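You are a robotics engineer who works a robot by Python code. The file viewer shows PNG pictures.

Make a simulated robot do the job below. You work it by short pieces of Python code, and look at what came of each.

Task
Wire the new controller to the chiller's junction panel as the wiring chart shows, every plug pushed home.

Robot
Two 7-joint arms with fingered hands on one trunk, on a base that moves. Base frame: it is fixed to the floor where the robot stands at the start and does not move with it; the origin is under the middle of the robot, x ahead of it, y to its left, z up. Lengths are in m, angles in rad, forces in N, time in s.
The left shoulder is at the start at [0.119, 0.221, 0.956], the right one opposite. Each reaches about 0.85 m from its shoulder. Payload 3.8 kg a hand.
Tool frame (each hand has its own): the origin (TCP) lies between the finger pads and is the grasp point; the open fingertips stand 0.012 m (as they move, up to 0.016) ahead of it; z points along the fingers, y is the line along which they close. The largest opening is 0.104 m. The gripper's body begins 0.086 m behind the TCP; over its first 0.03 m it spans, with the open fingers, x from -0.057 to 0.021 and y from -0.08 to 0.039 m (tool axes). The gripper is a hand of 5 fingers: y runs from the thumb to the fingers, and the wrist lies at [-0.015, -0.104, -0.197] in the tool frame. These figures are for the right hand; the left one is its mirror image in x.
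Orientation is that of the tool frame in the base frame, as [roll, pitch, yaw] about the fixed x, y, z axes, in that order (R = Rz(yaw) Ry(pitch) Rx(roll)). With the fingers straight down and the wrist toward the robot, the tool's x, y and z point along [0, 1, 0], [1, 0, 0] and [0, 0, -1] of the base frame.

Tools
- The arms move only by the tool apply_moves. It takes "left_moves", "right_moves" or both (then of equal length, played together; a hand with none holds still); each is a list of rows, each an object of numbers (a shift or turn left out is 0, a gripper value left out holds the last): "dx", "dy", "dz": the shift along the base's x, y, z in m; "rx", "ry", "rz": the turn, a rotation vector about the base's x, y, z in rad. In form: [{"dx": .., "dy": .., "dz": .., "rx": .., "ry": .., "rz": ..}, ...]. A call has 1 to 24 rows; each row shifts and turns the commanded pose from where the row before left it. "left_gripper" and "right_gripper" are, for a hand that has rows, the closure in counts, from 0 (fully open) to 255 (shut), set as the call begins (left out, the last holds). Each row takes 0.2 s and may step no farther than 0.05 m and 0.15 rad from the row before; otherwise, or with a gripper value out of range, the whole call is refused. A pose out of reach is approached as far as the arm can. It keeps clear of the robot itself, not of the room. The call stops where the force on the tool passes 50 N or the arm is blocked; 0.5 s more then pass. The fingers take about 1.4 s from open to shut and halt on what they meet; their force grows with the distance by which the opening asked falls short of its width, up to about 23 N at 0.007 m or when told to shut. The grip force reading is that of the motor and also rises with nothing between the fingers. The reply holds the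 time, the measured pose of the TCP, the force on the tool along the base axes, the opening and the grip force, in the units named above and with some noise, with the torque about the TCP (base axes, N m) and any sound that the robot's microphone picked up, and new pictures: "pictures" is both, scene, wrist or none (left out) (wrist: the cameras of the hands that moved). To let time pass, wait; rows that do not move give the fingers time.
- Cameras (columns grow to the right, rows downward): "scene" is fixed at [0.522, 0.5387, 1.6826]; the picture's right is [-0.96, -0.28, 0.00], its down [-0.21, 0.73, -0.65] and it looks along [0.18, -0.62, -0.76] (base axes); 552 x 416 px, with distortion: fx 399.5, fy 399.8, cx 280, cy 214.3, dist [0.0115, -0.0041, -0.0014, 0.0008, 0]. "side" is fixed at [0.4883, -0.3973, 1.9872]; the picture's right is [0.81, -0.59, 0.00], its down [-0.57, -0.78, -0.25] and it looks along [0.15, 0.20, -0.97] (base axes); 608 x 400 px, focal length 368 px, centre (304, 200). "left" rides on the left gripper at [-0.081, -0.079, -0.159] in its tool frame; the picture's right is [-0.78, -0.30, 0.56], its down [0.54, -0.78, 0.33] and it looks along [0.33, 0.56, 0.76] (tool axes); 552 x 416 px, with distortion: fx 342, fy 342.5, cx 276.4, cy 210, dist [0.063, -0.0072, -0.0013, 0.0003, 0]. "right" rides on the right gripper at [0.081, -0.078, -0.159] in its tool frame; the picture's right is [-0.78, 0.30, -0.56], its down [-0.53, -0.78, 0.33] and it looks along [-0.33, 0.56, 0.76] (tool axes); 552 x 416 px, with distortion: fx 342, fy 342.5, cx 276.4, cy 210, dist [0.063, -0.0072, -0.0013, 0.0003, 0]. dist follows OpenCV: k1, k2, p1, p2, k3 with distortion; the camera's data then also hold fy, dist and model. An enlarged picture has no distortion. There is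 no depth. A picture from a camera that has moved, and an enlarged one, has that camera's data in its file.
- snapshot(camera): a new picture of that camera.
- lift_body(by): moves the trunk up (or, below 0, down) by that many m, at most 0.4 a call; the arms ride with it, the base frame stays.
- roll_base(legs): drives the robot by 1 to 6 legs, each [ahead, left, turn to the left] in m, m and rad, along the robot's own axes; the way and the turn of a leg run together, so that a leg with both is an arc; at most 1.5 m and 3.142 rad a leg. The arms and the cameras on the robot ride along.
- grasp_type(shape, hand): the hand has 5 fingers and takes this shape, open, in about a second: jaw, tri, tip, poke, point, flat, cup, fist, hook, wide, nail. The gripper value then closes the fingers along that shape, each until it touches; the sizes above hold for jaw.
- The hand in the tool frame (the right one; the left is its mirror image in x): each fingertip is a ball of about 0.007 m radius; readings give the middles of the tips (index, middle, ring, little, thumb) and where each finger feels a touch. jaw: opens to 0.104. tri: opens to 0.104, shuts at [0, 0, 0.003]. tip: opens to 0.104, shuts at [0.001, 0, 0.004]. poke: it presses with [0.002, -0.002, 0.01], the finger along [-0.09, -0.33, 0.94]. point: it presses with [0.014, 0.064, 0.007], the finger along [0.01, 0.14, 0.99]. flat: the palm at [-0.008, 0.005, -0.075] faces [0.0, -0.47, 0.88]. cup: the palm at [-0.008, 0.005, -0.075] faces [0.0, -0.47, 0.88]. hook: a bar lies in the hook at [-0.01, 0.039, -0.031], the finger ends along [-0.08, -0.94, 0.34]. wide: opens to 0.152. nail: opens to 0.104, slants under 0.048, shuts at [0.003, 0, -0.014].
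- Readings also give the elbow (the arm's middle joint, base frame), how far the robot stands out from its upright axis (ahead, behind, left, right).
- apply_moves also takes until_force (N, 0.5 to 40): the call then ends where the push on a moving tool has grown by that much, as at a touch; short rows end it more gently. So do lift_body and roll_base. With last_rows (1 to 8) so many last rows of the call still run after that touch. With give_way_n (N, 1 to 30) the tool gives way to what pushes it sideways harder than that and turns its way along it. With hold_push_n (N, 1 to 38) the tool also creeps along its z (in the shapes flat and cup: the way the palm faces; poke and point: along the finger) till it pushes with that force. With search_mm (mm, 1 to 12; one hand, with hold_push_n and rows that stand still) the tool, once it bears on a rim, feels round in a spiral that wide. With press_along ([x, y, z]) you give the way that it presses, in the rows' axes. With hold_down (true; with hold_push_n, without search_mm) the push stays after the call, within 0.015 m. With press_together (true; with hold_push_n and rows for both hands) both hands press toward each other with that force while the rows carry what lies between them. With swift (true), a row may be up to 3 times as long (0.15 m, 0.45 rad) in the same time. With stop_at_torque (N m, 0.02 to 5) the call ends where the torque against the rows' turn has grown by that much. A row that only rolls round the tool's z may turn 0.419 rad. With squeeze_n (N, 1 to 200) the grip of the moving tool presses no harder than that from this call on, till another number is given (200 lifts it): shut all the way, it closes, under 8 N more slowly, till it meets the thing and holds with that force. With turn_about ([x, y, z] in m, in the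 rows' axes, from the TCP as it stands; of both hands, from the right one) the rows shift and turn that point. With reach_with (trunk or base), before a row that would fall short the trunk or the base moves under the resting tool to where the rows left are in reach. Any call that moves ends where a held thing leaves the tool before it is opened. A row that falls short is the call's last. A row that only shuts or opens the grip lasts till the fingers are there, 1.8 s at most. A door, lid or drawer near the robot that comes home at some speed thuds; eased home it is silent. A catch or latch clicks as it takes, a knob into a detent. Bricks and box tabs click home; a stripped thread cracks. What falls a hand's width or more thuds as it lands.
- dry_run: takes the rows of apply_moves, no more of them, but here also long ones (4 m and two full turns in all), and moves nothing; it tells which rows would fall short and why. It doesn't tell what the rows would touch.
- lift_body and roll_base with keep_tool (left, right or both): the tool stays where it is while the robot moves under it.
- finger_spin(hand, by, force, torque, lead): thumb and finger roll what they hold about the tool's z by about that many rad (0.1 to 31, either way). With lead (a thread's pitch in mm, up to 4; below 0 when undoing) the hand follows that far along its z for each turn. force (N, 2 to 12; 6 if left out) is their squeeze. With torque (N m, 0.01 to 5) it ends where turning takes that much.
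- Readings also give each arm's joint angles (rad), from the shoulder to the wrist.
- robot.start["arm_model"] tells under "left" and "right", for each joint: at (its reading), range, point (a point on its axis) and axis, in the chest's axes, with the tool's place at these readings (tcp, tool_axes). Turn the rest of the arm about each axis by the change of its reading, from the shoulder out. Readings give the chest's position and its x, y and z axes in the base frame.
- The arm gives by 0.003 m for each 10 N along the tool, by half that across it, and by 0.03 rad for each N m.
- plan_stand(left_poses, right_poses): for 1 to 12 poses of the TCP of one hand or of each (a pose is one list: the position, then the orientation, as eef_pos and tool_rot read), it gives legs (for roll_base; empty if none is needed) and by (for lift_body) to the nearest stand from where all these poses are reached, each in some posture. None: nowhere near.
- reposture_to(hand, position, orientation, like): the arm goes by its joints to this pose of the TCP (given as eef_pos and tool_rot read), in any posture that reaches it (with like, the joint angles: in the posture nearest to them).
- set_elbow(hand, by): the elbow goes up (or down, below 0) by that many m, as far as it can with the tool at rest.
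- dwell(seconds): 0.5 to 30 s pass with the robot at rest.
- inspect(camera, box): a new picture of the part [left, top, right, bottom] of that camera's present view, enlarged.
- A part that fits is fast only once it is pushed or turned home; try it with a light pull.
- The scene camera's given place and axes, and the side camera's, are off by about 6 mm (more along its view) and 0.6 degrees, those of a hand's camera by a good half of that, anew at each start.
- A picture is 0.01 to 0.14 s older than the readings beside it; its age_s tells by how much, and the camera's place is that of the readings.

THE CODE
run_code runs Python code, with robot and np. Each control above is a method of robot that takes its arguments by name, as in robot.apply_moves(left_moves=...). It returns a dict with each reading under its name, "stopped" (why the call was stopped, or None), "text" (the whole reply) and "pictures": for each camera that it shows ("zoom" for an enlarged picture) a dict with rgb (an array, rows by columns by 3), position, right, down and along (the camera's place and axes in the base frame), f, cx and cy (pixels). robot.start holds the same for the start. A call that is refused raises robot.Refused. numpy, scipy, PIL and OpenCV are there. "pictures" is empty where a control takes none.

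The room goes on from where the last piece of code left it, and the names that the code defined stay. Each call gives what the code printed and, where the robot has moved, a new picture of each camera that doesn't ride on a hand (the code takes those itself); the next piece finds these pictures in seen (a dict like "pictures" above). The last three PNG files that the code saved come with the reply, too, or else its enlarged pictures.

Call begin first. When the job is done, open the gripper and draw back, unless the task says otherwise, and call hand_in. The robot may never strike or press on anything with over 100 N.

Request:
begin()

```text
The code runs in /workdir/runs/start0.
clock: 0.0
left_eef_pos: [0.4579, 0.1665, 1.1399]
left_tool_rot: [-3.141, -0.001, 1.574]
left_contact_force: [-0.4, -0.8, 0.1]
left_torque: [0.01, -0.01, -0.01]
left_finger_gap: 0.1038
left_finger_force: 0.0
left_shape: jaw
left_fingertips: [[-0.0062, 0.0588, 0.0028], [0.0114, 0.0595, 0.0045], [0.0285, 0.06, 0.0], [0.0424, 0.0574, -0.0194], [0.0003, -0.0589, 0.0013]]
left_joint angles: [2.66, 0.785, -1.152, 1.724, 1.679, -2.011, 0.969]
left_elbow: [0.2878, 0.4053, 1.107]
right_eef_pos: [0.4026, -0.2257, 1.15]
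right_tool_rot: [-3.14, 0.001, 1.57]
right_contact_force: [1.0, 0.4, 0.7]
right_torque: [-0.01, 0.0, -0.01]
right_finger_gap: 0.1038
right_finger_force: 0.1
right_shape: jaw
right_fingertips: [[0.0056, 0.0575, 0.0024], [-0.011, 0.0589, 0.0038], [-0.028, 0.0588, -0.0002], [-0.0431, 0.0578, -0.0194], [0.0, -0.0586, 0.0034]]
right_joint angles: [2.901, 1.002, -1.312, 1.81, -1.279, 2.011, -2.248]
right_elbow: [0.2239, -0.4483, 1.1066]
trunk travel left (down, up): [-0.064, 0.392]
robot x, y, heading: [0.001, -0.0014, -0.004]
stands out: [0.534, 0.316, 0.485, 0.524]
chest position: [0.0838, -0.0004, 0.97]
chest axes: [[0.9215, 0.0, -0.3884], [0.0, 1.0, 0.0], [0.3884, 0.0, 0.9215]]
at 0 s; pictures: scene, side
```

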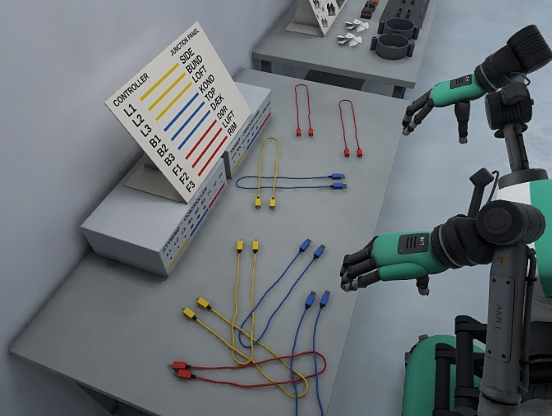

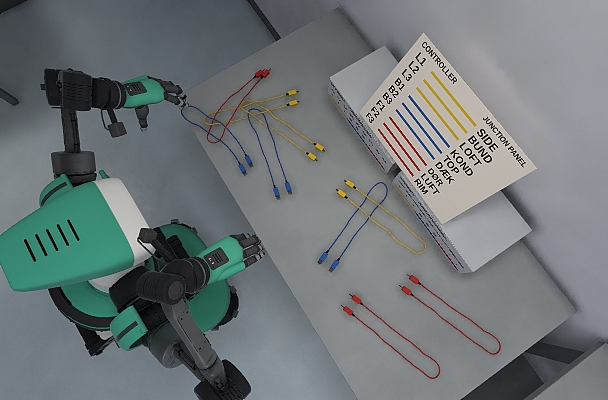

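```python
import json
print({k:(v if k not in('pictures',) else list(v.keys())) for k,v in robot.start.items() if k!='text'})
from PIL import Image
def save(p,name,scale=1):
    im=Image.fromarray(np.asarray(p['rgb']).astype('uint8'))
    if scale!=1: im=im.resize((int(im.width*scale),int(im.height*scale)),Image.LANCZOS)
    im.save(name)
r=robot.inspect(camera='scene',box=[90,10,290,220]); print(r['text'],{k:v for k,v in r['pictures']['zoom'].items() if k!='rgb'}, r['pictures']['zoom']['rgb'].shape)
save(r['pictures']['zoom'],'a.png')
r=robot.inspect(camera='side',box=[320,30,550,290]);save(r['pictures']['zoom'],'b.png')
r=robot.inspect(camera='scene',box=[140,90,300,290]);save(r['pictures']['zoom'],'c.png')
```

```text
{'stopped': None, 'clock': 0.0, 'left_eef_pos': [0.4579, 0.1665, 1.1399], 'left_tool_rot': [-3.141, -0.001, 1.574], 'left_contact_force': [-0.4, -0.8, 0.1], 'left_torque': [0.01, -0.01, -0.01], 'left_finger_gap': 0.1038, 'left_finger_force': 0.0, 'left_shape': 'jaw', 'left_fingertips': [[-0.0062, 0.0588, 0.0028], [0.0114, 0.0595, 0.0045], [0.0285, 0.06, 0.0], [0.0424, 0.0574, -0.0194], [0.0003, -0.0589, 0.0013]], 'left_joint angles': [2.66, 0.785, -1.152, 1.724, 1.679, -2.011, 0.969], 'left_elbow': [0.2878, 0.4053, 1.107], 'right_eef_pos': [0.4026, -0.2257, 1.15], 'right_tool_rot': [-3.14, 0.001, 1.57], 'right_contact_force': [1.0, 0.4, 0.7], 'right_torque': [-0.01, 0.0, -0.01], 'right_finger_gap': 0.1038, 'right_finger_force': 0.1, 'right_shape': 'jaw', 'right_fingertips': [[0.0056, 0.0575, 0.0024], [-0.011, 0.0589, 0.0038], [-0.028, 0.0588, -0.0002], [-0.0431, 0.0578, -0.0194], [0.0, -0.0586, 0.0034]], 'right_joint angles': [2.901, 1.002, -1.312, 1.81, -1.279, 2.011, -2.248], 'right_elbow': [0.2239, -0.4483, 1.1066], 'trunk travel left (down, up)': [-0.064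, 0.392], 'robot x, y, heading': [0.001, -0.0014, -0.004], 'stands out': [0.534, 0.316, 0.485, 0.524], 'chest position': [0.0838, -0.0004, 0.97], 'chest axes': [[0.9215, 0.0, -0.3884], [0.0, 1.0, 0.0], [0.3884, 0.0, 0.9215]], 'pictures': ['scene', 'right', 'left', 'side'], 'arm_model': {'left': {'at': [2.65918, 0.78592, -1.15244, 1.72369, 1.67831, -2.0101, 0.96953], 'range': [[-1.15192, 2.96706], [-0.40143, 2.56563], [-2.56563, 2.56563], [0.03491, 2.51327], [-2.86234, 2.86234], [-2.00713, 2.00713], [-3.00197, 3.00197]], 'point': [[0.0396, 0.1521, 0.0001], [0.0396, 0.2211, 0.0001], [0.0683, 0.2831, 0.055], [0.1335, 0.4086, 0.2055], [0.1313, 0.3481, 0.2962], [0.1069, 0.1817, 0.4427], [0.1544, 0.1818, 0.4151]], 'axis': [[0.0, -1.0, 0.0], [-0.886, 0.0, 0.4636], [-0.3277, -0.7075, -0.6262], [0.9429, -0.2872, -0.1689], [0.1095, 0.7459, -0.657], [-0.4141, -0.5666, -0.7124], [-0.8644, -0.0005, 0.5028]], 'slides': [False, False, False, False, False, False, False], 'tcp': [0.2797, 0.1668, 0.3014], 'tool_axes': [[-0.0009, 1.0, -0.0007], [0.9218, 0.0011, 0.3878], [0.3878, -0.0003, -0.9218]]}, 'right': {'at': [2.90039, 1.0013, -1.31231, 1.80921, -1.28002, 2.00992, -2.24781], 'range': [[-1.15192, 2.96706], [-0.40143, 2.56563], [-2.56563, 2.56563], [0.03491, 2.51327], [-2.86234, 2.86234], [-2.00713, 2.00713], [-3.00197, 3.00197]], 'point': [[0.0396, -0.1521, 0.0002], [0.0396, -0.2211, 0.0002], [0.0509, -0.2949, 0.046], [0.0756, -0.4516, 0.1783], [0.0702, -0.3981, 0.2731], [0.0517, -0.2408, 0.4301], [0.0993, -0.2408, 0.4025]], 'axis': [[0.0, -1.0, 0.0], [0.9711, 0.0, -0.2386], [0.1287, -0.8421, 0.5237], [-0.9902, -0.1379, 0.0216], [-0.0829, 0.7055, 0.7039], [-0.3915, 0.6265, -0.674], [0.8647, 0.0, -0.5023]], 'slides': [False, False, False, False, False, False, False], 'tcp': [0.2245, -0.2258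, 0.2889], 'tool_axes': [[0.0, 1.0, 0.0], [0.9215, 0.0, 0.3883], [0.3883, 0.0, -0.9215]]}}}
2.00 times; it has an f, cx and cy of its own {'position': array([0.522 , 0.5387, 1.6826]), 'right': array([-0.9592, -0.2826,  0.    ]), 'down': array([-0.2147,  0.7288, -0.6502]), 'along': array([ 0.1838, -0.6237, -0.7598]), 'f': 797.4, 'cx': 455.3, 'cy': 405.5, 'age_s': 0.077} (417, 552, 3)
at 0 s; pictures: a.png, b.png, c.png
```

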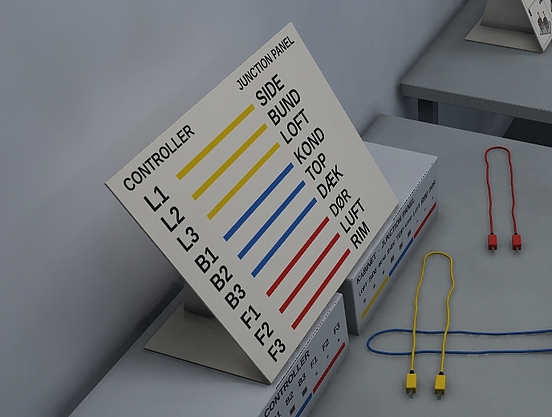

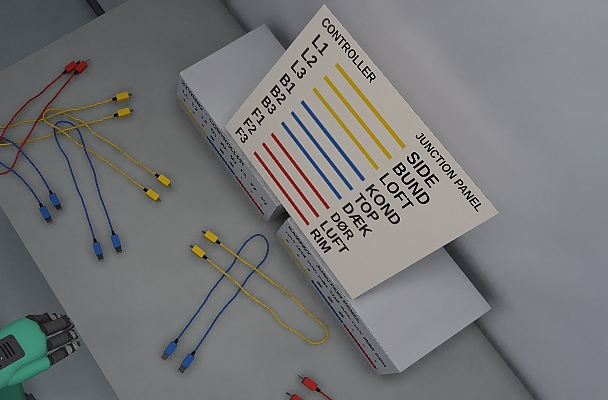

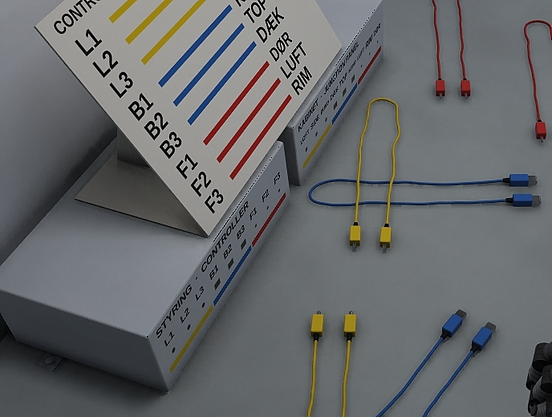

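```python
for c in ['left','right']:
    r=robot.snapshot(camera=c); p=r['pictures'][c]; print({k:v for k,v in p.items() if k!='rgb'}); save(p,c+'.png',1.5)
r=robot.inspect(camera='side',box=[170,50,340,210]);save(r['pictures']['zoom'],'b.png',1.5)
print({k:v for k,v in robot.start['pictures']['side'].items() if k!='rgb'})
```

```text
{'position': array([0.3799, 0.0854, 1.299 ]), 'right': array([-0.2952, -0.7761, -0.5573]), 'down': array([-0.7779,  0.5339, -0.3314]), 'along': array([ 0.5547,  0.3357, -0.7613]), 'f': 342.0, 'cx': 276.4, 'cy': 210.0, 'fy': 342.5, 'dist': array([ 0.063 , -0.0072, -0.0013,  0.0003,  0.    ]), 'model': 'radial', 'age_s': 0.085}
{'position': array([ 0.3247, -0.1445,  1.3082]), 'right': array([ 0.2959, -0.777 ,  0.5555]), 'down': array([-0.7771, -0.534 , -0.3331]), 'along': array([ 0.5555, -0.3332, -0.7619]), 'f': 342.0, 'cx': 276.4, 'cy': 210.0, 'fy': 342.5, 'dist': array([ 0.063 , -0.0072, -0.0013,  0.0003,  0.    ]), 'model': 'radial', 'age_s': 0.093}
{'position': array([ 0.4883, -0.3973,  1.9872]), 'right': array([ 0.8077, -0.5896,  0.    ]), 'down': array([-0.5713, -0.7826, -0.2471]), 'along': array([ 0.1457,  0.1996, -0.969 ]), 'f': 367.8, 'cx': 304.0, 'cy': 200.0, 'age_s': 0.074}
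at 0 s; pictures: left.png, right.png, b.png
```

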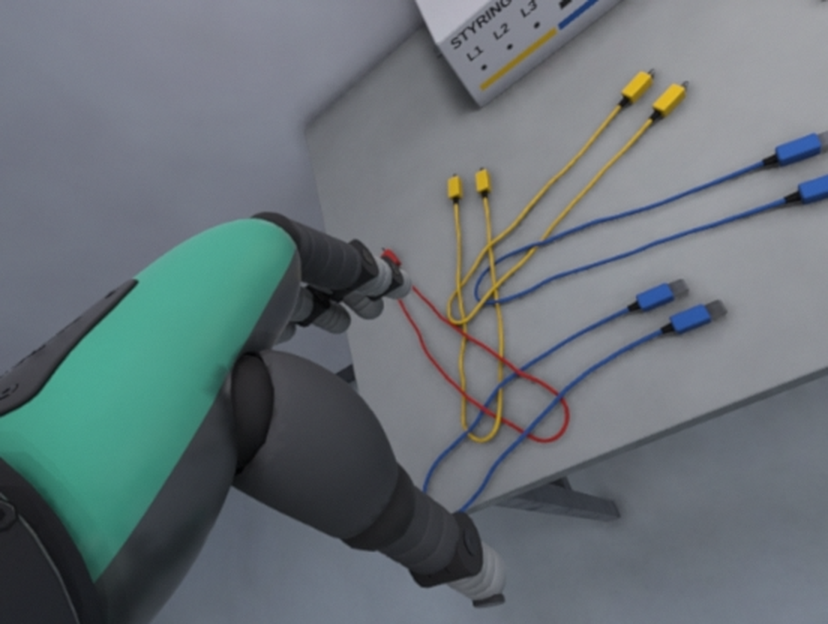

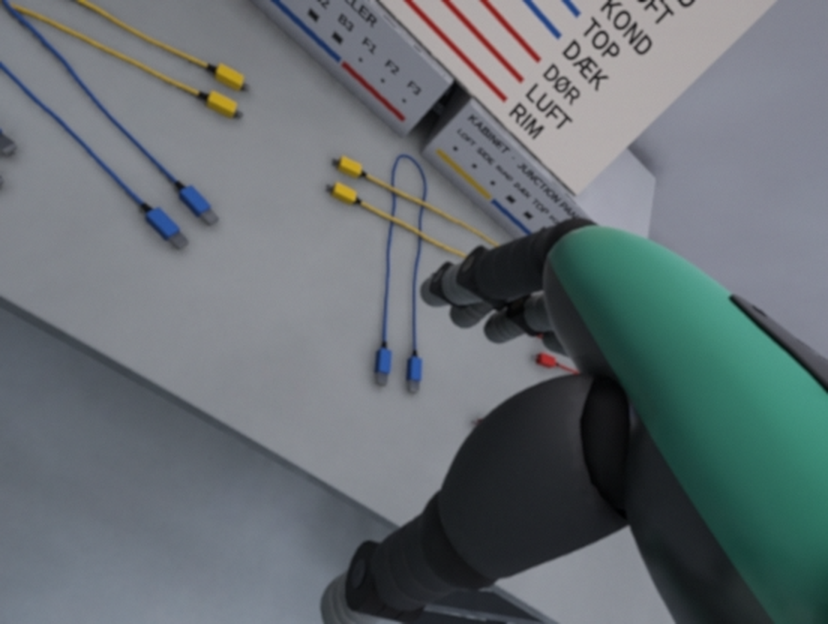

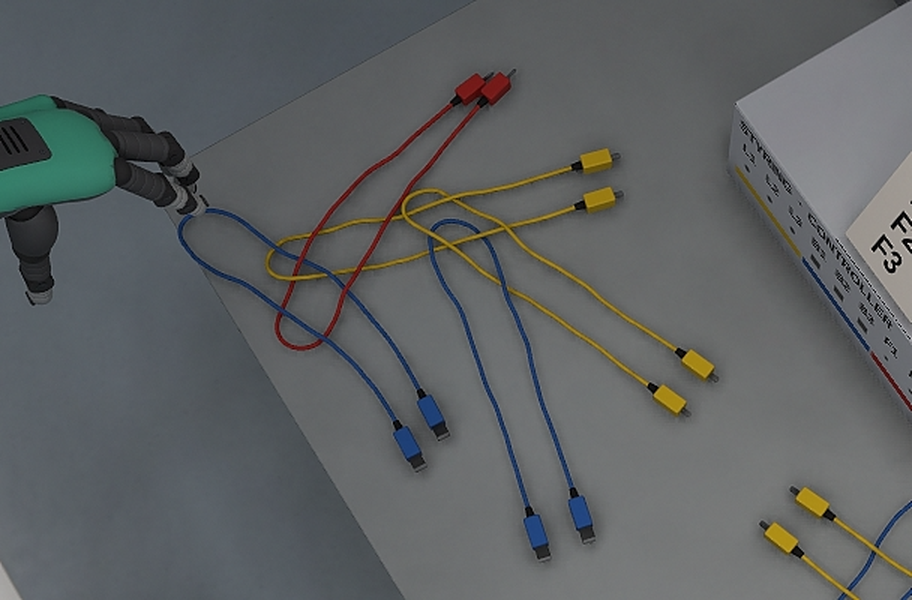

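```python
import cv2
from scipy.spatial.transform import Rotation as Rot
from scipy.optimize import least_squares
np.set_printoptions(precision=4,suppress=True,linewidth=160)
def Kd(p):
    K=np.array([[p['f'],0,p['cx']],[0,p.get('fy',p['f']),p['cy']],[0,0,1.]])
    d=np.array(p.get('dist',np.zeros(5)),float)
    return K,d
def camR(p):
    M=np.stack([p['right'],p['down'],p['along']],1).astype(float)
    U,S,Vt=np.linalg.svd(M); return U@Vt
def ray(p,u,v):
    K,d=Kd(p); x=cv2.undistortPoints(np.array([[[u,v]]],float),K,d)[0,0]
    w=camR(p)@np.array([x[0],x[1],1.]); return np.array(p['position'],float),w/np.linalg.norm(w)
def proj(p,X):
    K,d=Kd(p); X=np.atleast_2d(np.array(X,float)); Y=(X-p['position'])@camR(p)
    uv,_=cv2.projectPoints(Y.reshape(-1,1,3),np.zeros(3),np.zeros(3),K,d); return uv.reshape(-1,2)
def onz(p,u,v,z):
    o,w=ray(p,u,v); return o+w*(z-o[2])/w[2]
def tri(obs):
    A=np.zeros((3,3));b=np.zeros(3);rs=[]
    for p,u,v in obs:
        o,w=ray(p,u,v);M=np.eye(3)-np.outer(w,w);A+=M;b+=M@o;rs.append((o,M))
    X=np.linalg.solve(A,b); return X,[float(np.linalg.norm(M@(X-o))) for o,M in rs]
S0=robot.start['pictures']['scene'];D0=robot.start['pictures']['side']
print({k:v for k,v in S0.items() if k!='rgb'})
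for n,a,b in [('red1',(298,132),(406,291)),('red2',(310,132),(414,279)),('red3',(347,153),(348,310)),('red4',(359,153),(356,299)),('y',(240,245),(319,147)),('y',(255,245),(312,156)),('b',(337,176),(334,265)),('ctl top FL',(160,250),(330,78)),('ctl bot FL',(167,277),(329,92)),('tab corner',(10,350),(338,9)),('tab corner',(243,69),(577,313))]:
    print(n,tri([(S0,*a),(D0,*b)]))
r=robot.inspect(camera='side',box=[320,60,420,200]);save(r['pictures']['zoom'],'a.png',1.5)
r=robot.inspect(camera='side',box=[380,160,480,280]);save(r['pictures']['zoom'],'b.png',1.5)
r=robot.inspect(camera='scene',box=[215,85,285,185]);save(r['pictures']['zoom'],'c.png',1.5)
```

```text
{'position': array([0.522 , 0.5387, 1.6826]), 'right': array([-0.9592, -0.2826,  0.    ]), 'down': array([-0.2147,  0.7288, -0.6502]), 'along': array([ 0.1838, -0.6237, -0.7598]), 'f': 399.5, 'cx': 280.0, 'cy': 214.3, 'fy': 399.8, 'dist': array([ 0.0115, -0.0041, -0.0014,  0.0008,  0.    ]), 'model': 'radial', 'age_s': 0.077}
red1 (array([ 0.7696, -0.58  ,  0.7893]), [0.015439766639612836, 0.015439766639613177])
red2 (array([ 0.763 , -0.5612,  0.8227]), [0.0259160457772619, 0.025916045777262003])
red3 (array([ 0.584 , -0.5177,  0.7906]), [0.013652953003213328, 0.013652953003213161])
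red4 (array([ 0.5829, -0.5023,  0.8174]), [0.025210570893963603, 0.025210570893963814])
y (array([ 0.8089, -0.0373,  0.8192]), [0.005774062029386525, 0.005774062029386415])
y (array([ 0.7706, -0.0491,  0.8184]), [0.005728841933980663, 0.005728841933980598])
b (array([ 0.6119, -0.3819,  0.808 ]), [0.005151931775252472, 0.0051519317752523296])
ctl top FL (array([0.9491, 0.0996, 0.9266]), [0.007616382869037379, 0.007616382869037303])
ctl bot FL (array([0.9564, 0.1072, 0.8193]), [0.0110060461769803, 0.01100604617698006])
tab corner (array([1.2062, 0.373 , 0.8079]), [0.0064758100645533195, 0.006475810064553263])
tab corner (array([ 1.1352, -0.9484,  0.7815]), [0.009223370700475695, 0.009223370700475218])
at 0 s; pictures: a.png, b.png, c.png
```

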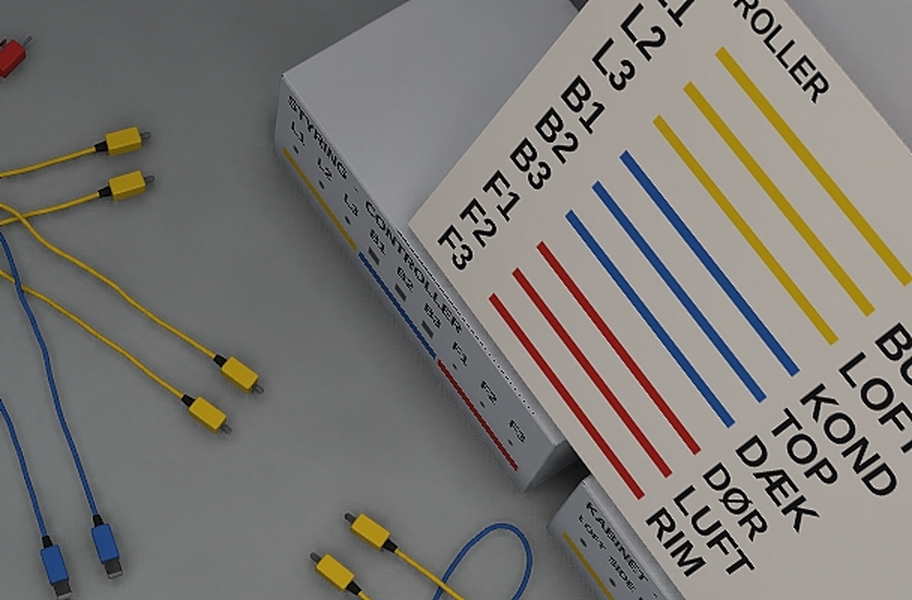

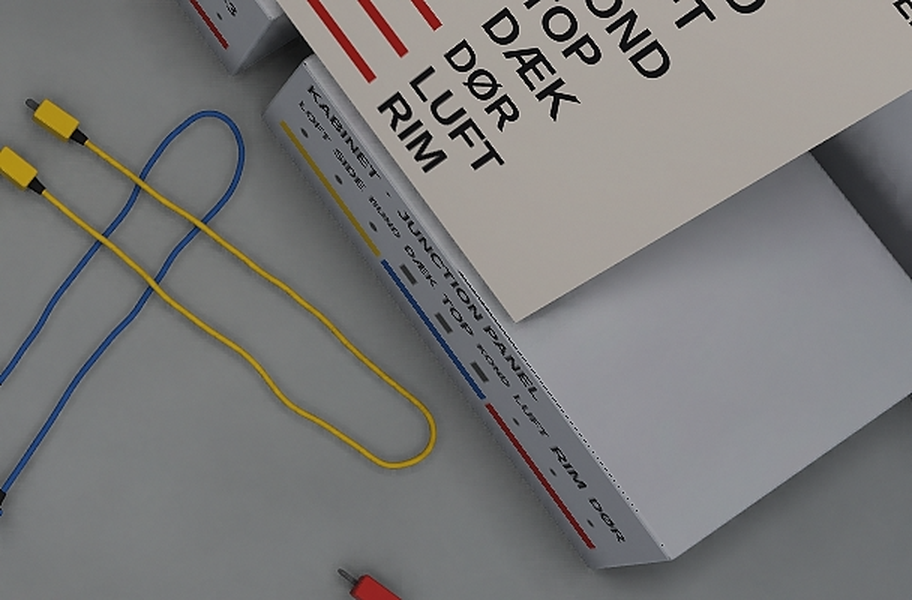

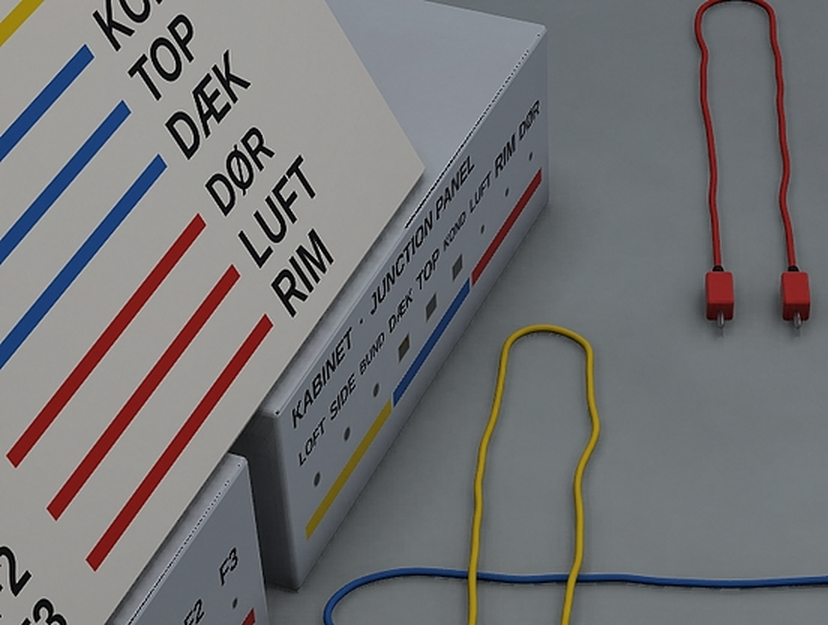

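```python
r=robot.grasp_type(shape='tip',hand='right');print(r['text'])
for g in [120,180,255]:
    r=robot.apply_moves(right_moves=[{}],right_gripper=g);print(g,r['right_finger_gap'],r['right_fingertips'])
r=robot.apply_moves(right_moves=[{}],right_gripper=200);print(r['right_finger_gap'],r['right_fingertips'])
r=robot.snapshot(camera='right');save(r['pictures']['right'],'a.png',1.5)
r=robot.inspect(camera='scene',box=[380,50,520,170]);save(r['pictures']['zoom'],'b.png',1.5)
r=robot.inspect(camera='side',box=[170,210,290,310]);save(r['pictures']['zoom'],'c.png',1.5)
```

```text
clock: 0.9
left_eef_pos: [0.4579, 0.1665, 1.1399]
left_tool_rot: [-3.141, -0.001, 1.574]
left_contact_force: [0.9, -0.3, -0.5]
left_torque: [0.0, 0.02, -0.04]
left_finger_gap: 0.1038
left_finger_force: 0.0
left_shape: jaw
left_fingertips: [[-0.0062, 0.0588, 0.0028], [0.0114, 0.0595, 0.0045], [0.0285, 0.06, 0.0], [0.0424, 0.0574, -0.0194], [0.0003, -0.0589, 0.0013]]
left_joint angles: [2.66, 0.785, -1.152, 1.724, 1.679, -2.011, 0.969]
left_elbow: [0.2878, 0.4053, 1.107]
right_eef_pos: [0.4025, -0.2258, 1.1501]
right_tool_rot: [-3.14, 0.001, 1.57]
right_contact_force: [0.3, 0.2, -0.5]
right_torque: [-0.01, 0.0, -0.01]
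right_finger_gap: 0.1031
right_finger_force: 0.2
right_shape: tip
right_fingertips: [[0.0008, 0.0581, 0.0032], [-0.0092, -0.0042, -0.0422], [-0.0257, -0.0078, -0.0494], [-0.036, -0.0103, -0.0549], [0.0, -0.0586, 0.0034]]
right_joint angles: [2.901, 1.002, -1.312, 1.81, -1.279, 2.011, -2.248]
right_elbow: [0.2239, -0.4483, 1.1066]
trunk travel left (down, up): [-0.064, 0.392]
robot x, y, heading: [0.001, -0.0014, -0.004]
stands out: [0.534, 0.316, 0.485, 0.524]
chest position: [0.0837, -0.0004, 0.97]
chest axes: [[0.9215, 0.0, -0.3883], [0.0, 1.0, 0.0], [0.3883, 0.0, 0.9215]]
120 0.0534 [[-0.0006, 0.0338, 0.0041], [-0.0096, -0.0036, -0.0469], [-0.0257, -0.0073, -0.0554], [-0.0371, -0.0087, -0.0623], [-0.0002, -0.0347, 0.0028]]
180 0.0307 [[-0.0009, 0.0219, 0.0037], [-0.0096, -0.0036, -0.0469], [-0.0257, -0.0073, -0.0554], [-0.0368, -0.0073, -0.0625], [0.0, -0.024, 0.0036]]
255 0.0002 [[0.0023, 0.0042, 0.0043], [-0.009, -0.0034, -0.0493], [-0.0249, -0.0074, -0.0566], [-0.036, -0.0081, -0.0631], [-0.0007, -0.0069, 0.0036]]
0.0215 [[-0.0003, 0.0182, 0.0038], [-0.0078, -0.0045, -0.0484], [-0.0254, -0.0068, -0.0551], [-0.0365, -0.008, -0.0623], [-0.0004, -0.0203, 0.0024]]
at 6 s; pictures: scene, side, a.png, b.png, c.png
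```

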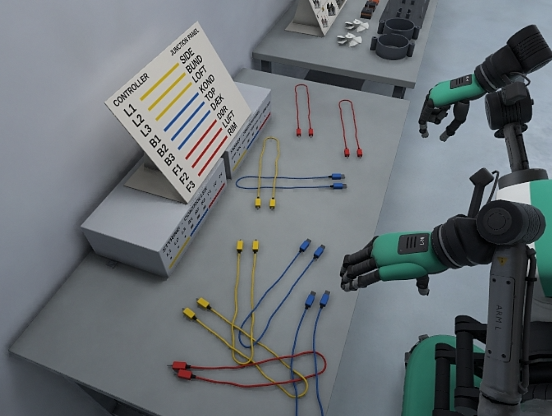

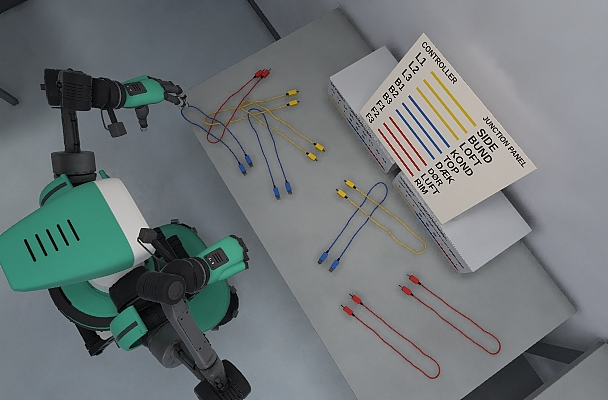

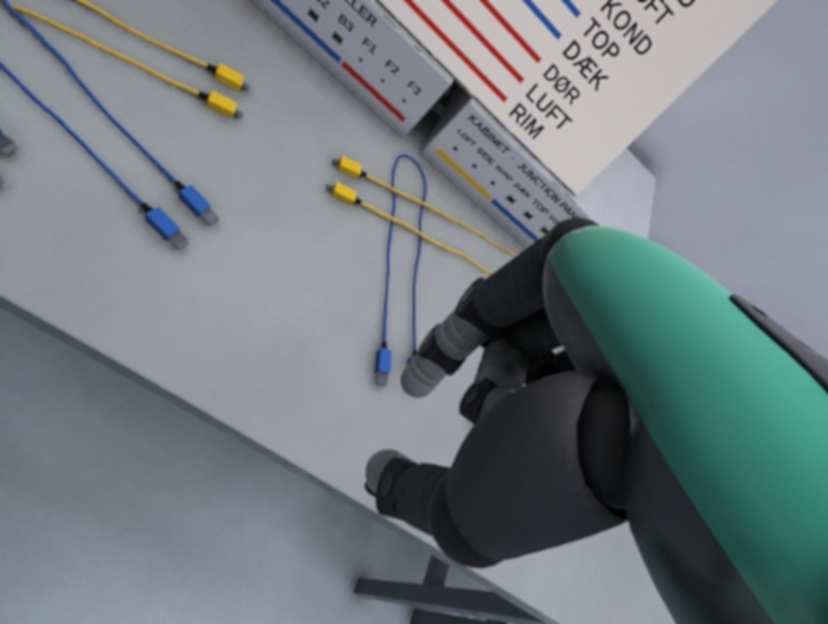

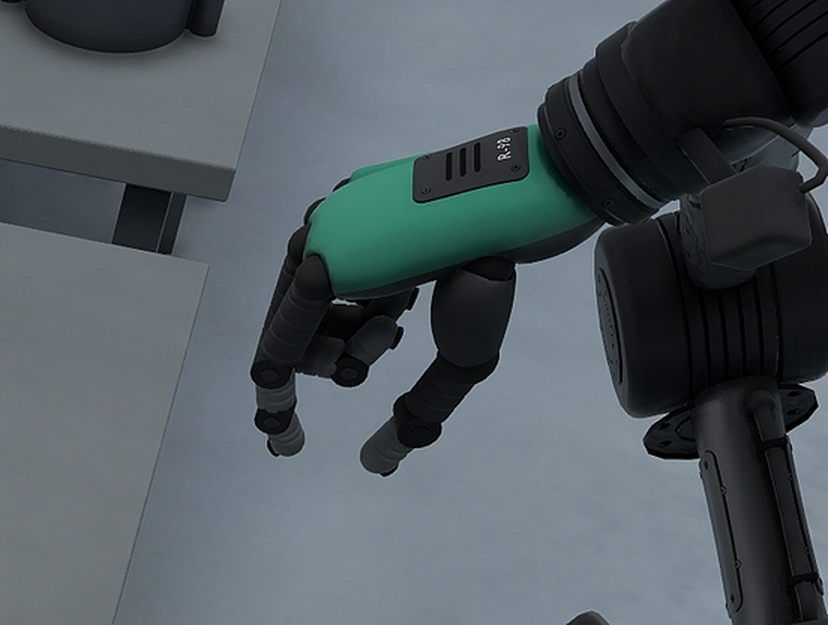

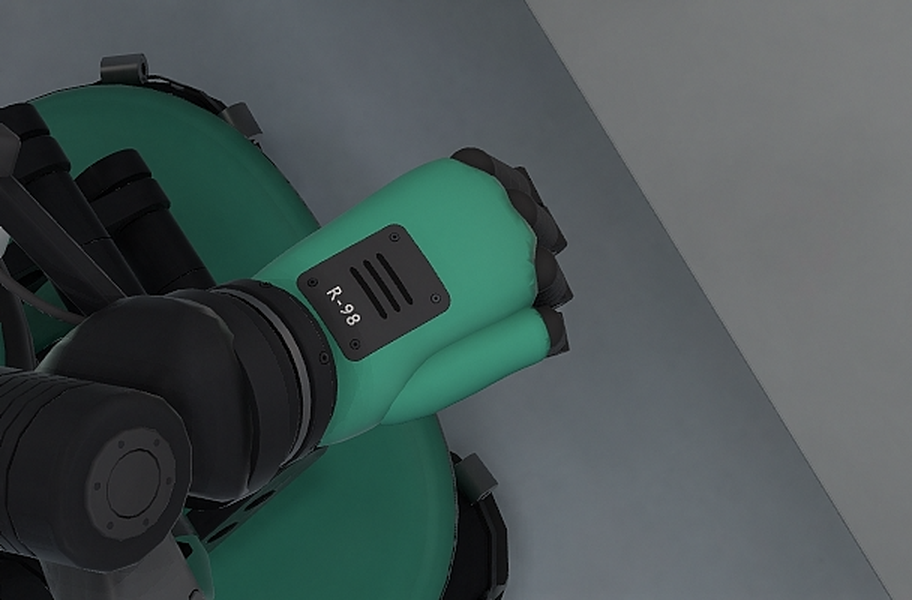

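```python
AM=robot.start['arm_model']
def rotm(ax,a): return Rot.from_rotvec(np.array(ax)/np.linalg.norm(ax)*a).as_matrix()
def fk_chest(h,q,full=False):
    m=AM[h];R=np.eye(3);t=np.zeros(3);pts=[];axs=[]
    for i in range(7):
        p=np.array(m['point'][i]);a=np.array(m['axis'][i]);a=a/np.linalg.norm(a)
        pts.append(R@p+t);axs.append(R@a)
        Ri=rotm(a,q[i]-m['at'][i]); t=R@(p-Ri@p)+t; R=R@Ri
    T=R@np.array(m['tcp'])+t; RT=R@np.array(m['tool_axes']).T
    return (T,RT,np.array(pts),np.array(axs)) if full else (T,RT)
def chest(r): return np.array(r['chest position']),np.array(r['chest axes']).T
def pose(r,h): return np.array(r[h+'_eef_pos']),Rot.from_euler('xyz',r[h+'_tool_rot']).as_matrix()
r=robot.dwell(seconds=0.5)
c,C=chest(r)
for h in ['left','right']:
    T,RT,pts,axs=fk_chest(h,r[h+'_joint angles'],True);print(C@T+c,pose(r,h)[0]);print(C@RT);print((C@pts.T).T+c);print((C@axs.T).T)
for uv in [(183,95),(355,398),(338,9),(577,313)]: print(uv,onz(D0,*uv,0.8))
for uv in [(405,100),(328,412),(10,350),(243,69)]: print(uv,onz(S0,*uv,0.8))
for uv in [(259,74),(264,73),(292,93),(292,103),(319,147),(312,156),(249,160),(243,168),(288,188),(277,192),(350,183),(341,193),(323,257),(334,265),(348,310),(356,299),(406,291),(414,279)]: print(uv,onz(D0,*uv,0.807))
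print(robot.dry_run(right_moves=[{'dx':0.35,'dz':-0.2}])['text'])
```

```text
[0.458  0.1661 1.1393] [0.4579 0.1665 1.1399]
[[ 0.0004  1.0001 -0.0005]
 [ 1.     -0.0004  0.0011]
 [ 0.0011 -0.0005 -1.0001]]
[[0.1202 0.1517 0.9547]
 [0.1202 0.2207 0.9547]
 [0.168  0.2826 0.9942]
 [0.2865 0.408  1.1078]
 [0.3196 0.3474 1.1922]
 [0.3536 0.1809 1.3366]
 [0.3867 0.181  1.2928]]
[[ 0.     -1.      0.    ]
 [-0.637   0.      0.7708]
 [-0.5453 -0.7068 -0.4506]
 [ 0.8036 -0.2877 -0.521 ]
 [-0.1527  0.7464 -0.6477]
 [-0.6588 -0.5654 -0.4964]
 [-0.6014 -0.0007  0.7989]]
[ 0.4023 -0.2264  1.149 ] [ 0.4025 -0.2257  1.15  ]
[[-0.0004  1.     -0.0005]
 [ 1.      0.0004 -0.0006]
 [-0.0006 -0.0005 -1.    ]]
[[ 0.1203 -0.1525  0.9548]
 [ 0.1203 -0.2215  0.9548]
 [ 0.1484 -0.2953  0.9926]
 [ 0.2224 -0.4521  1.1049]
 [ 0.2542 -0.3986  1.1944]
 [ 0.298  -0.2413  1.3463]
 [ 0.3311 -0.2413  1.3023]]
[[ 0.     -1.      0.    ]
 [ 0.8026  0.     -0.5966]
 [ 0.3214 -0.8425  0.4323]
 [-0.9045 -0.1379  0.4036]
 [ 0.1963  0.7055  0.681 ]
 [-0.6229  0.6261 -0.4691]
 [ 0.6014 -0.0003 -0.799 ]]
(183, 95) [0.5452 0.418  0.8   ]
(355, 398) [ 0.4346 -0.7242  0.8   ]
(338, 9) [1.2185 0.3816 0.8   ]
(577, 313) [ 1.1356 -0.941   0.8   ]
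(405, 100) [ 0.4389 -0.8733  0.8   ]
(328, 412) [0.4916 0.2959 0.8   ]
(10, 350) [1.2041 0.3712 0.8   ]
(243, 69) [ 1.1119 -0.9122  0.8   ]
(259, 74) [0.8121 0.3232 0.807 ]
(264, 73) [0.829  0.3158 0.807 ]
(292, 93) [0.864  0.1901 0.807 ]
(292, 103) [0.8409 0.158  0.807 ]
(319, 147) [ 0.8183 -0.0327  0.807 ]
(312, 156) [ 0.7793 -0.045   0.807 ]
(249, 160) [0.5973 0.0698 0.807 ]
(243, 168) [0.5648 0.0579 0.807 ]
(288, 188) [ 0.647  -0.0893  0.807 ]
(277, 192) [ 0.6093 -0.079   0.807 ]
(350, 183) [ 0.8249 -0.1976  0.807 ]
(341, 193) [ 0.7794 -0.2074  0.807 ]
(323, 257) [ 0.6042 -0.3412  0.807 ]
(334, 265) [ 0.6172 -0.3819  0.807 ]
(348, 310) [ 0.5692 -0.5161  0.807 ]
(356, 299) [ 0.6092 -0.5049  0.807 ]
(406, 291) [ 0.7499 -0.5778  0.807 ]
(414, 279) [ 0.7938 -0.5646  0.807 ]
every row is in reach
right fingertips at the last pose, as now bent (base frame): [[0.77, -0.226, 0.946], [0.748, -0.234, 0.998], [0.745, -0.251, 1.005], [0.744, -0.262, 1.012], [0.732, -0.226, 0.947]]
at 7 s; pictures: scene, side
```

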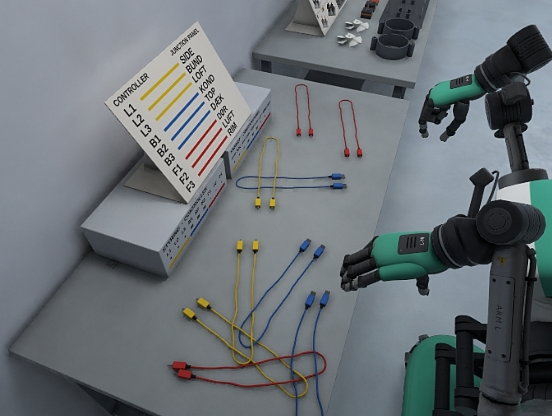

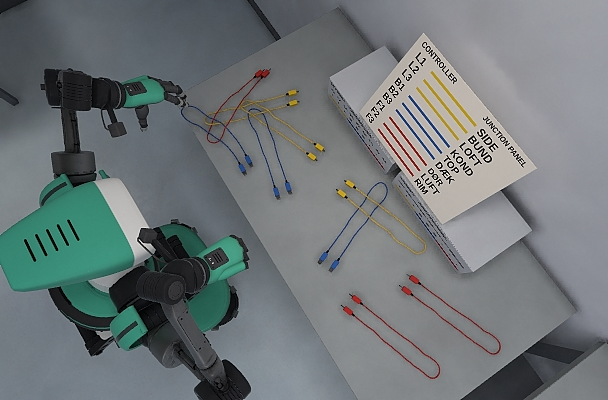

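```python
r=robot.lift_body(by=0.15)
for k in ['chest position','chest axes','stands out','left_eef_pos','right_eef_pos','trunk travel left (down, up)','right_elbow','right_joint angles']: print(k,r[k])
r=robot.inspect(camera='scene',box=[330,170,552,416]);save(r['pictures']['zoom'],'b.png',1.5)
r=robot.inspect(camera='side',box=[0,130,330,400]);save(r['pictures']['zoom'],'c.png',1.5)
```

```text
chest position [0.0151, 0.0007, 1.1433]
chest axes [[0.9883, 0.0, -0.1523], [0.0, 1.0, 0.0001], [0.1523, -0.0001, 0.9883]]
stands out [0.535, 0.316, 0.471, 0.52]
left_eef_pos [0.459, 0.167, 1.2874]
right_eef_pos [0.4029, -0.225, 1.2985]
trunk travel left (down, up) [-0.214, 0.242]
right_elbow [0.2094, -0.4453, 1.2505]
right_joint angles [2.292, 0.948, -1.07, 1.792, -1.518, 2.007, -2.299]
at 9 s; pictures: scene, side, b.png, c.png
```

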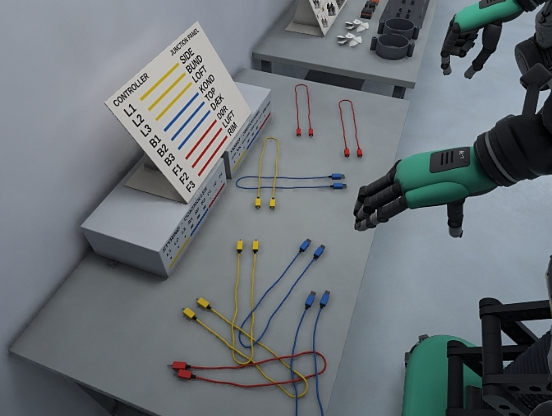

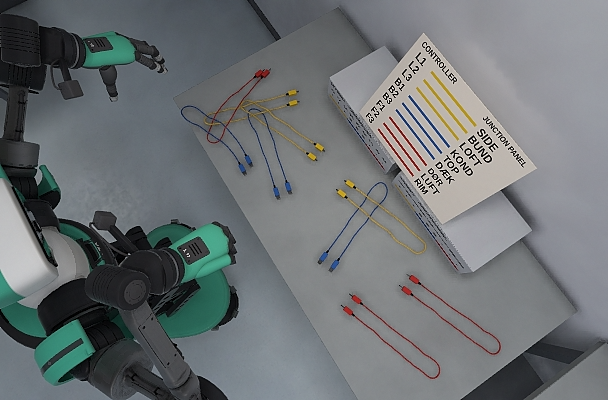

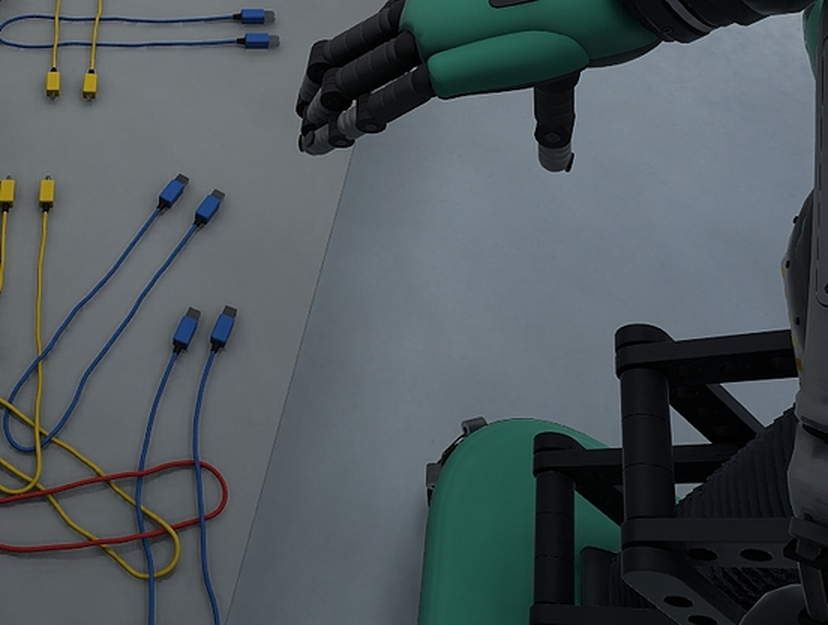

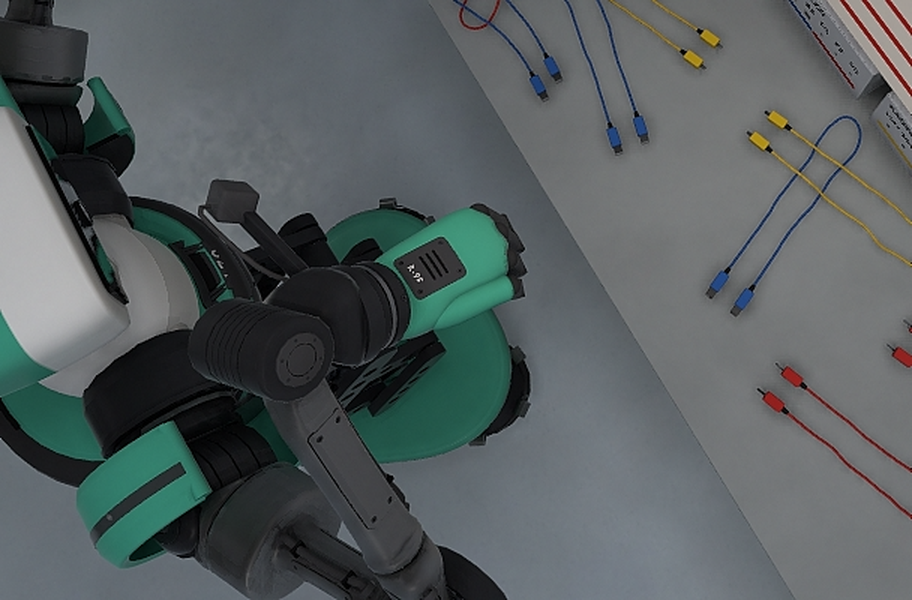

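```python
z=r['pictures']['zoom']
rr=robot.inspect(camera='scene',box=[330,170,552,416]);zs=rr['pictures']['zoom']
for uv in [(640,340),(648,545),(553,445),(553,615)]:
    o,w=ray(zs,uv[0]/1.5,uv[1]/1.5);print(uv,[o+w*(zz-o[2])/w[2] for zz in (0.4,0.5,0.6,0.7,0.8,0.9)])
for uv in [(305,222),(365,248),(435,352),(215,255),(520,390),(390,205)]:
    o,w=ray(z,uv[0]/1.5,uv[1]/1.5);print(uv,[o+w*(zz-o[2])/w[2] for zz in (0.1,0.4,0.5,0.6,0.7,0.8,0.9)])
print(tri([(zs,640/1.5,340/1.5),(z,435/1.5,352/1.5)]),tri([(zs,648/1.5,545/1.5),(z,305/1.5,222/1.5)]),tri([(zs,553/1.5,615/1.5),(z,365/1.5,248/1.5)]))
```

```text
(640, 340) [array([ 0.0057, -0.3232,  0.4   ]), array([ 0.0459, -0.256 ,  0.5   ]), array([ 0.0862, -0.1888,  0.6   ]), array([ 0.1265, -0.1216,  0.7   ]), array([ 0.1667, -0.0544,  0.8   ]), array([0.207 , 0.0128, 0.9   ])]
(648, 545) [array([ 0.0081, -0.0353,  0.4   ]), array([0.0481, 0.0095, 0.5   ]), array([0.0882, 0.0542, 0.6   ]), array([0.1283, 0.099 , 0.7   ]), array([0.1684, 0.1437, 0.8   ]), array([0.2084, 0.1885, 0.9   ])]
(553, 445) [array([ 0.1202, -0.1327,  0.4   ]), array([ 0.1516, -0.0803,  0.5   ]), array([ 0.1829, -0.028 ,  0.6   ]), array([0.2142, 0.0244, 0.7   ]), array([0.2455, 0.0767, 0.8   ]), array([0.2769, 0.1291, 0.9   ])]
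(553, 615) [array([0.118 , 0.0792, 0.4   ]), array([0.1495, 0.115 , 0.5   ]), array([0.181 , 0.1509, 0.6   ]), array([0.2125, 0.1867, 0.7   ]), array([0.244 , 0.2225, 0.8   ]), array([0.2755, 0.2583, 0.9   ])]
(305, 222) [array([-0.0211,  0.3722,  0.1   ]), array([0.0599, 0.2499, 0.4   ]), array([0.0869, 0.2091, 0.5   ]), array([0.1139, 0.1683, 0.6   ]), array([0.1409, 0.1276, 0.7   ]), array([0.1679, 0.0868, 0.8   ]), array([0.1948, 0.046 , 0.9   ])]
(365, 248) [array([0.0608, 0.2371, 0.1   ]), array([0.1287, 0.1362, 0.4   ]), array([0.1514, 0.1026, 0.5   ]), array([0.174, 0.069, 0.6  ]), array([0.1967, 0.0354, 0.7   ]), array([0.2193, 0.0018, 0.8   ]), array([ 0.242 , -0.0318,  0.9   ])]
(435, 352) [array([ 0.0674, -0.0577,  0.1   ]), array([ 0.1343, -0.1117,  0.4   ]), array([ 0.1566, -0.1297,  0.5   ]), array([ 0.1789, -0.1477,  0.6   ]), array([ 0.2012, -0.1657,  0.7   ]), array([ 0.2235, -0.1837,  0.8   ]), array([ 0.2458, -0.2017,  0.9   ])]
(215, 255) [array([-0.2276,  0.4275,  0.1   ]), array([-0.1138,  0.2964,  0.4   ]), array([-0.0758,  0.2527,  0.5   ]), array([-0.0379,  0.209 ,  0.6   ]), array([0.    , 0.1653, 0.7   ]), array([0.038 , 0.1216, 0.8   ]), array([0.0759, 0.0779, 0.9   ])]
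(520, 390) [array([ 0.1763, -0.2388,  0.1   ]), array([ 0.2259, -0.264 ,  0.4   ]), array([ 0.2424, -0.2724,  0.5   ]), array([ 0.2589, -0.2808,  0.6   ]), array([ 0.2755, -0.2892,  0.7   ]), array([ 0.292 , -0.2976,  0.8   ]), array([ 0.3085, -0.306 ,  0.9   ])]
(390, 205) [array([0.1601, 0.2899, 0.1   ]), array([0.2123, 0.1806, 0.4   ]), array([0.2297, 0.1442, 0.5   ]), array([0.2471, 0.1078, 0.6   ]), array([0.2645, 0.0714, 0.7   ]), array([0.2819, 0.035 , 0.8   ]), array([ 0.2993, -0.0014,  0.9   ])]
(array([ 0.1526, -0.149 ,  0.6612]), [0.039838025150648305, 0.03983802515064832]) (array([0.1463, 0.1145, 0.7347]), [0.003850737269928654, 0.0038507372699287494]) (array([0.1458, 0.1088, 0.4827]), [0.0016356005848952998, 0.0016356005848953018])
at 9 s; pictures: 027_zoom.png
```

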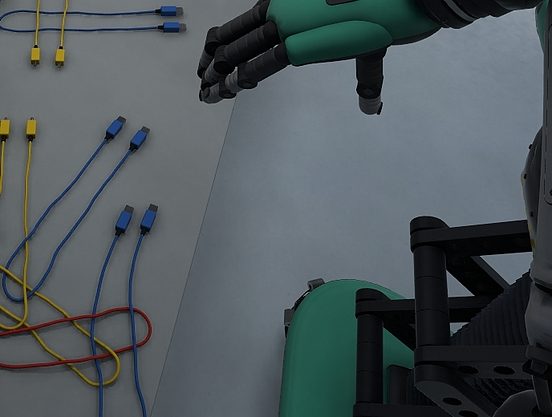

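```python
LAST={}
def upd(r):
    LAST.clear();LAST.update({k:v for k,v in r.items() if k not in('pictures',)});return r
def brief(r,h):
    s=f"t={r['clock']} {h} pos={r[h+'_eef_pos']} rot={r[h+'_tool_rot']} F={r[h+'_contact_force']} gap={r[h+'_finger_gap']} ff={r[h+'_finger_force']} stop={r['stopped']}"
    ex=[l for l in r['text'].split('\n') if l.split(':')[0] not in BASEKEYS]
    print(s,ex if ex else '')
BASEKEYS=set(l.split(':')[0] for l in robot.dwell(seconds=0.5)['text'].split('\n'))
r=upd(robot.roll_base(legs=[[0.18,-0.2,0]]))
print(r['text'])
```

```text
clock: 12.4
left_eef_pos: [0.6335, -0.0307, 1.2896]
left_tool_rot: [3.141, 0.001, 1.573]
left_contact_force: [0.6, 0.9, -0.1]
left_torque: [-0.02, -0.01, 0.01]
left_finger_gap: 0.1038
left_finger_force: 0.0
left_shape: jaw
left_fingertips: [[-0.0062, 0.0588, 0.0028], [0.0114, 0.0595, 0.0045], [0.0285, 0.06, 0.0], [0.0424, 0.0574, -0.0194], [0.0003, -0.0589, 0.0013]]
left_joint angles: [2.145, 0.707, -0.993, 1.662, 1.428, -2.009, 0.874]
left_elbow: [0.4394, 0.1944, 1.25]
right_eef_pos: [0.579, -0.4233, 1.3]
right_tool_rot: [-3.14, 0.0, 1.574]
right_contact_force: [-0.5, -0.1, -0.4]
right_torque: [-0.02, 0.01, 0.02]
right_finger_gap: 0.0217
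right_finger_force: 0.1
right_shape: tip
right_fingertips: [[-0.0003, 0.0182, 0.0038], [-0.008, -0.0047, -0.0469], [-0.0254, -0.0068, -0.0551], [-0.0365, -0.008, -0.0623], [-0.0004, -0.0203, 0.0024]]
right_joint angles: [2.292, 0.946, -1.07, 1.789, -1.517, 2.009, -2.299]
right_elbow: [0.3863, -0.6405, 1.2537]
trunk travel left (down, up): [-0.216, 0.24]
robot x, y, heading: [0.1758, -0.1998, 0.002]
stands out: [0.534, 0.368, 0.472, 0.519]
chest position: [0.1898, -0.1983, 1.1439]
chest axes: [[0.9885, 0.0006, -0.1513], [-0.0007, 1.0, -0.0003], [0.1513, 0.0004, 0.9885]]
at 12 s; pictures: scene, side
```

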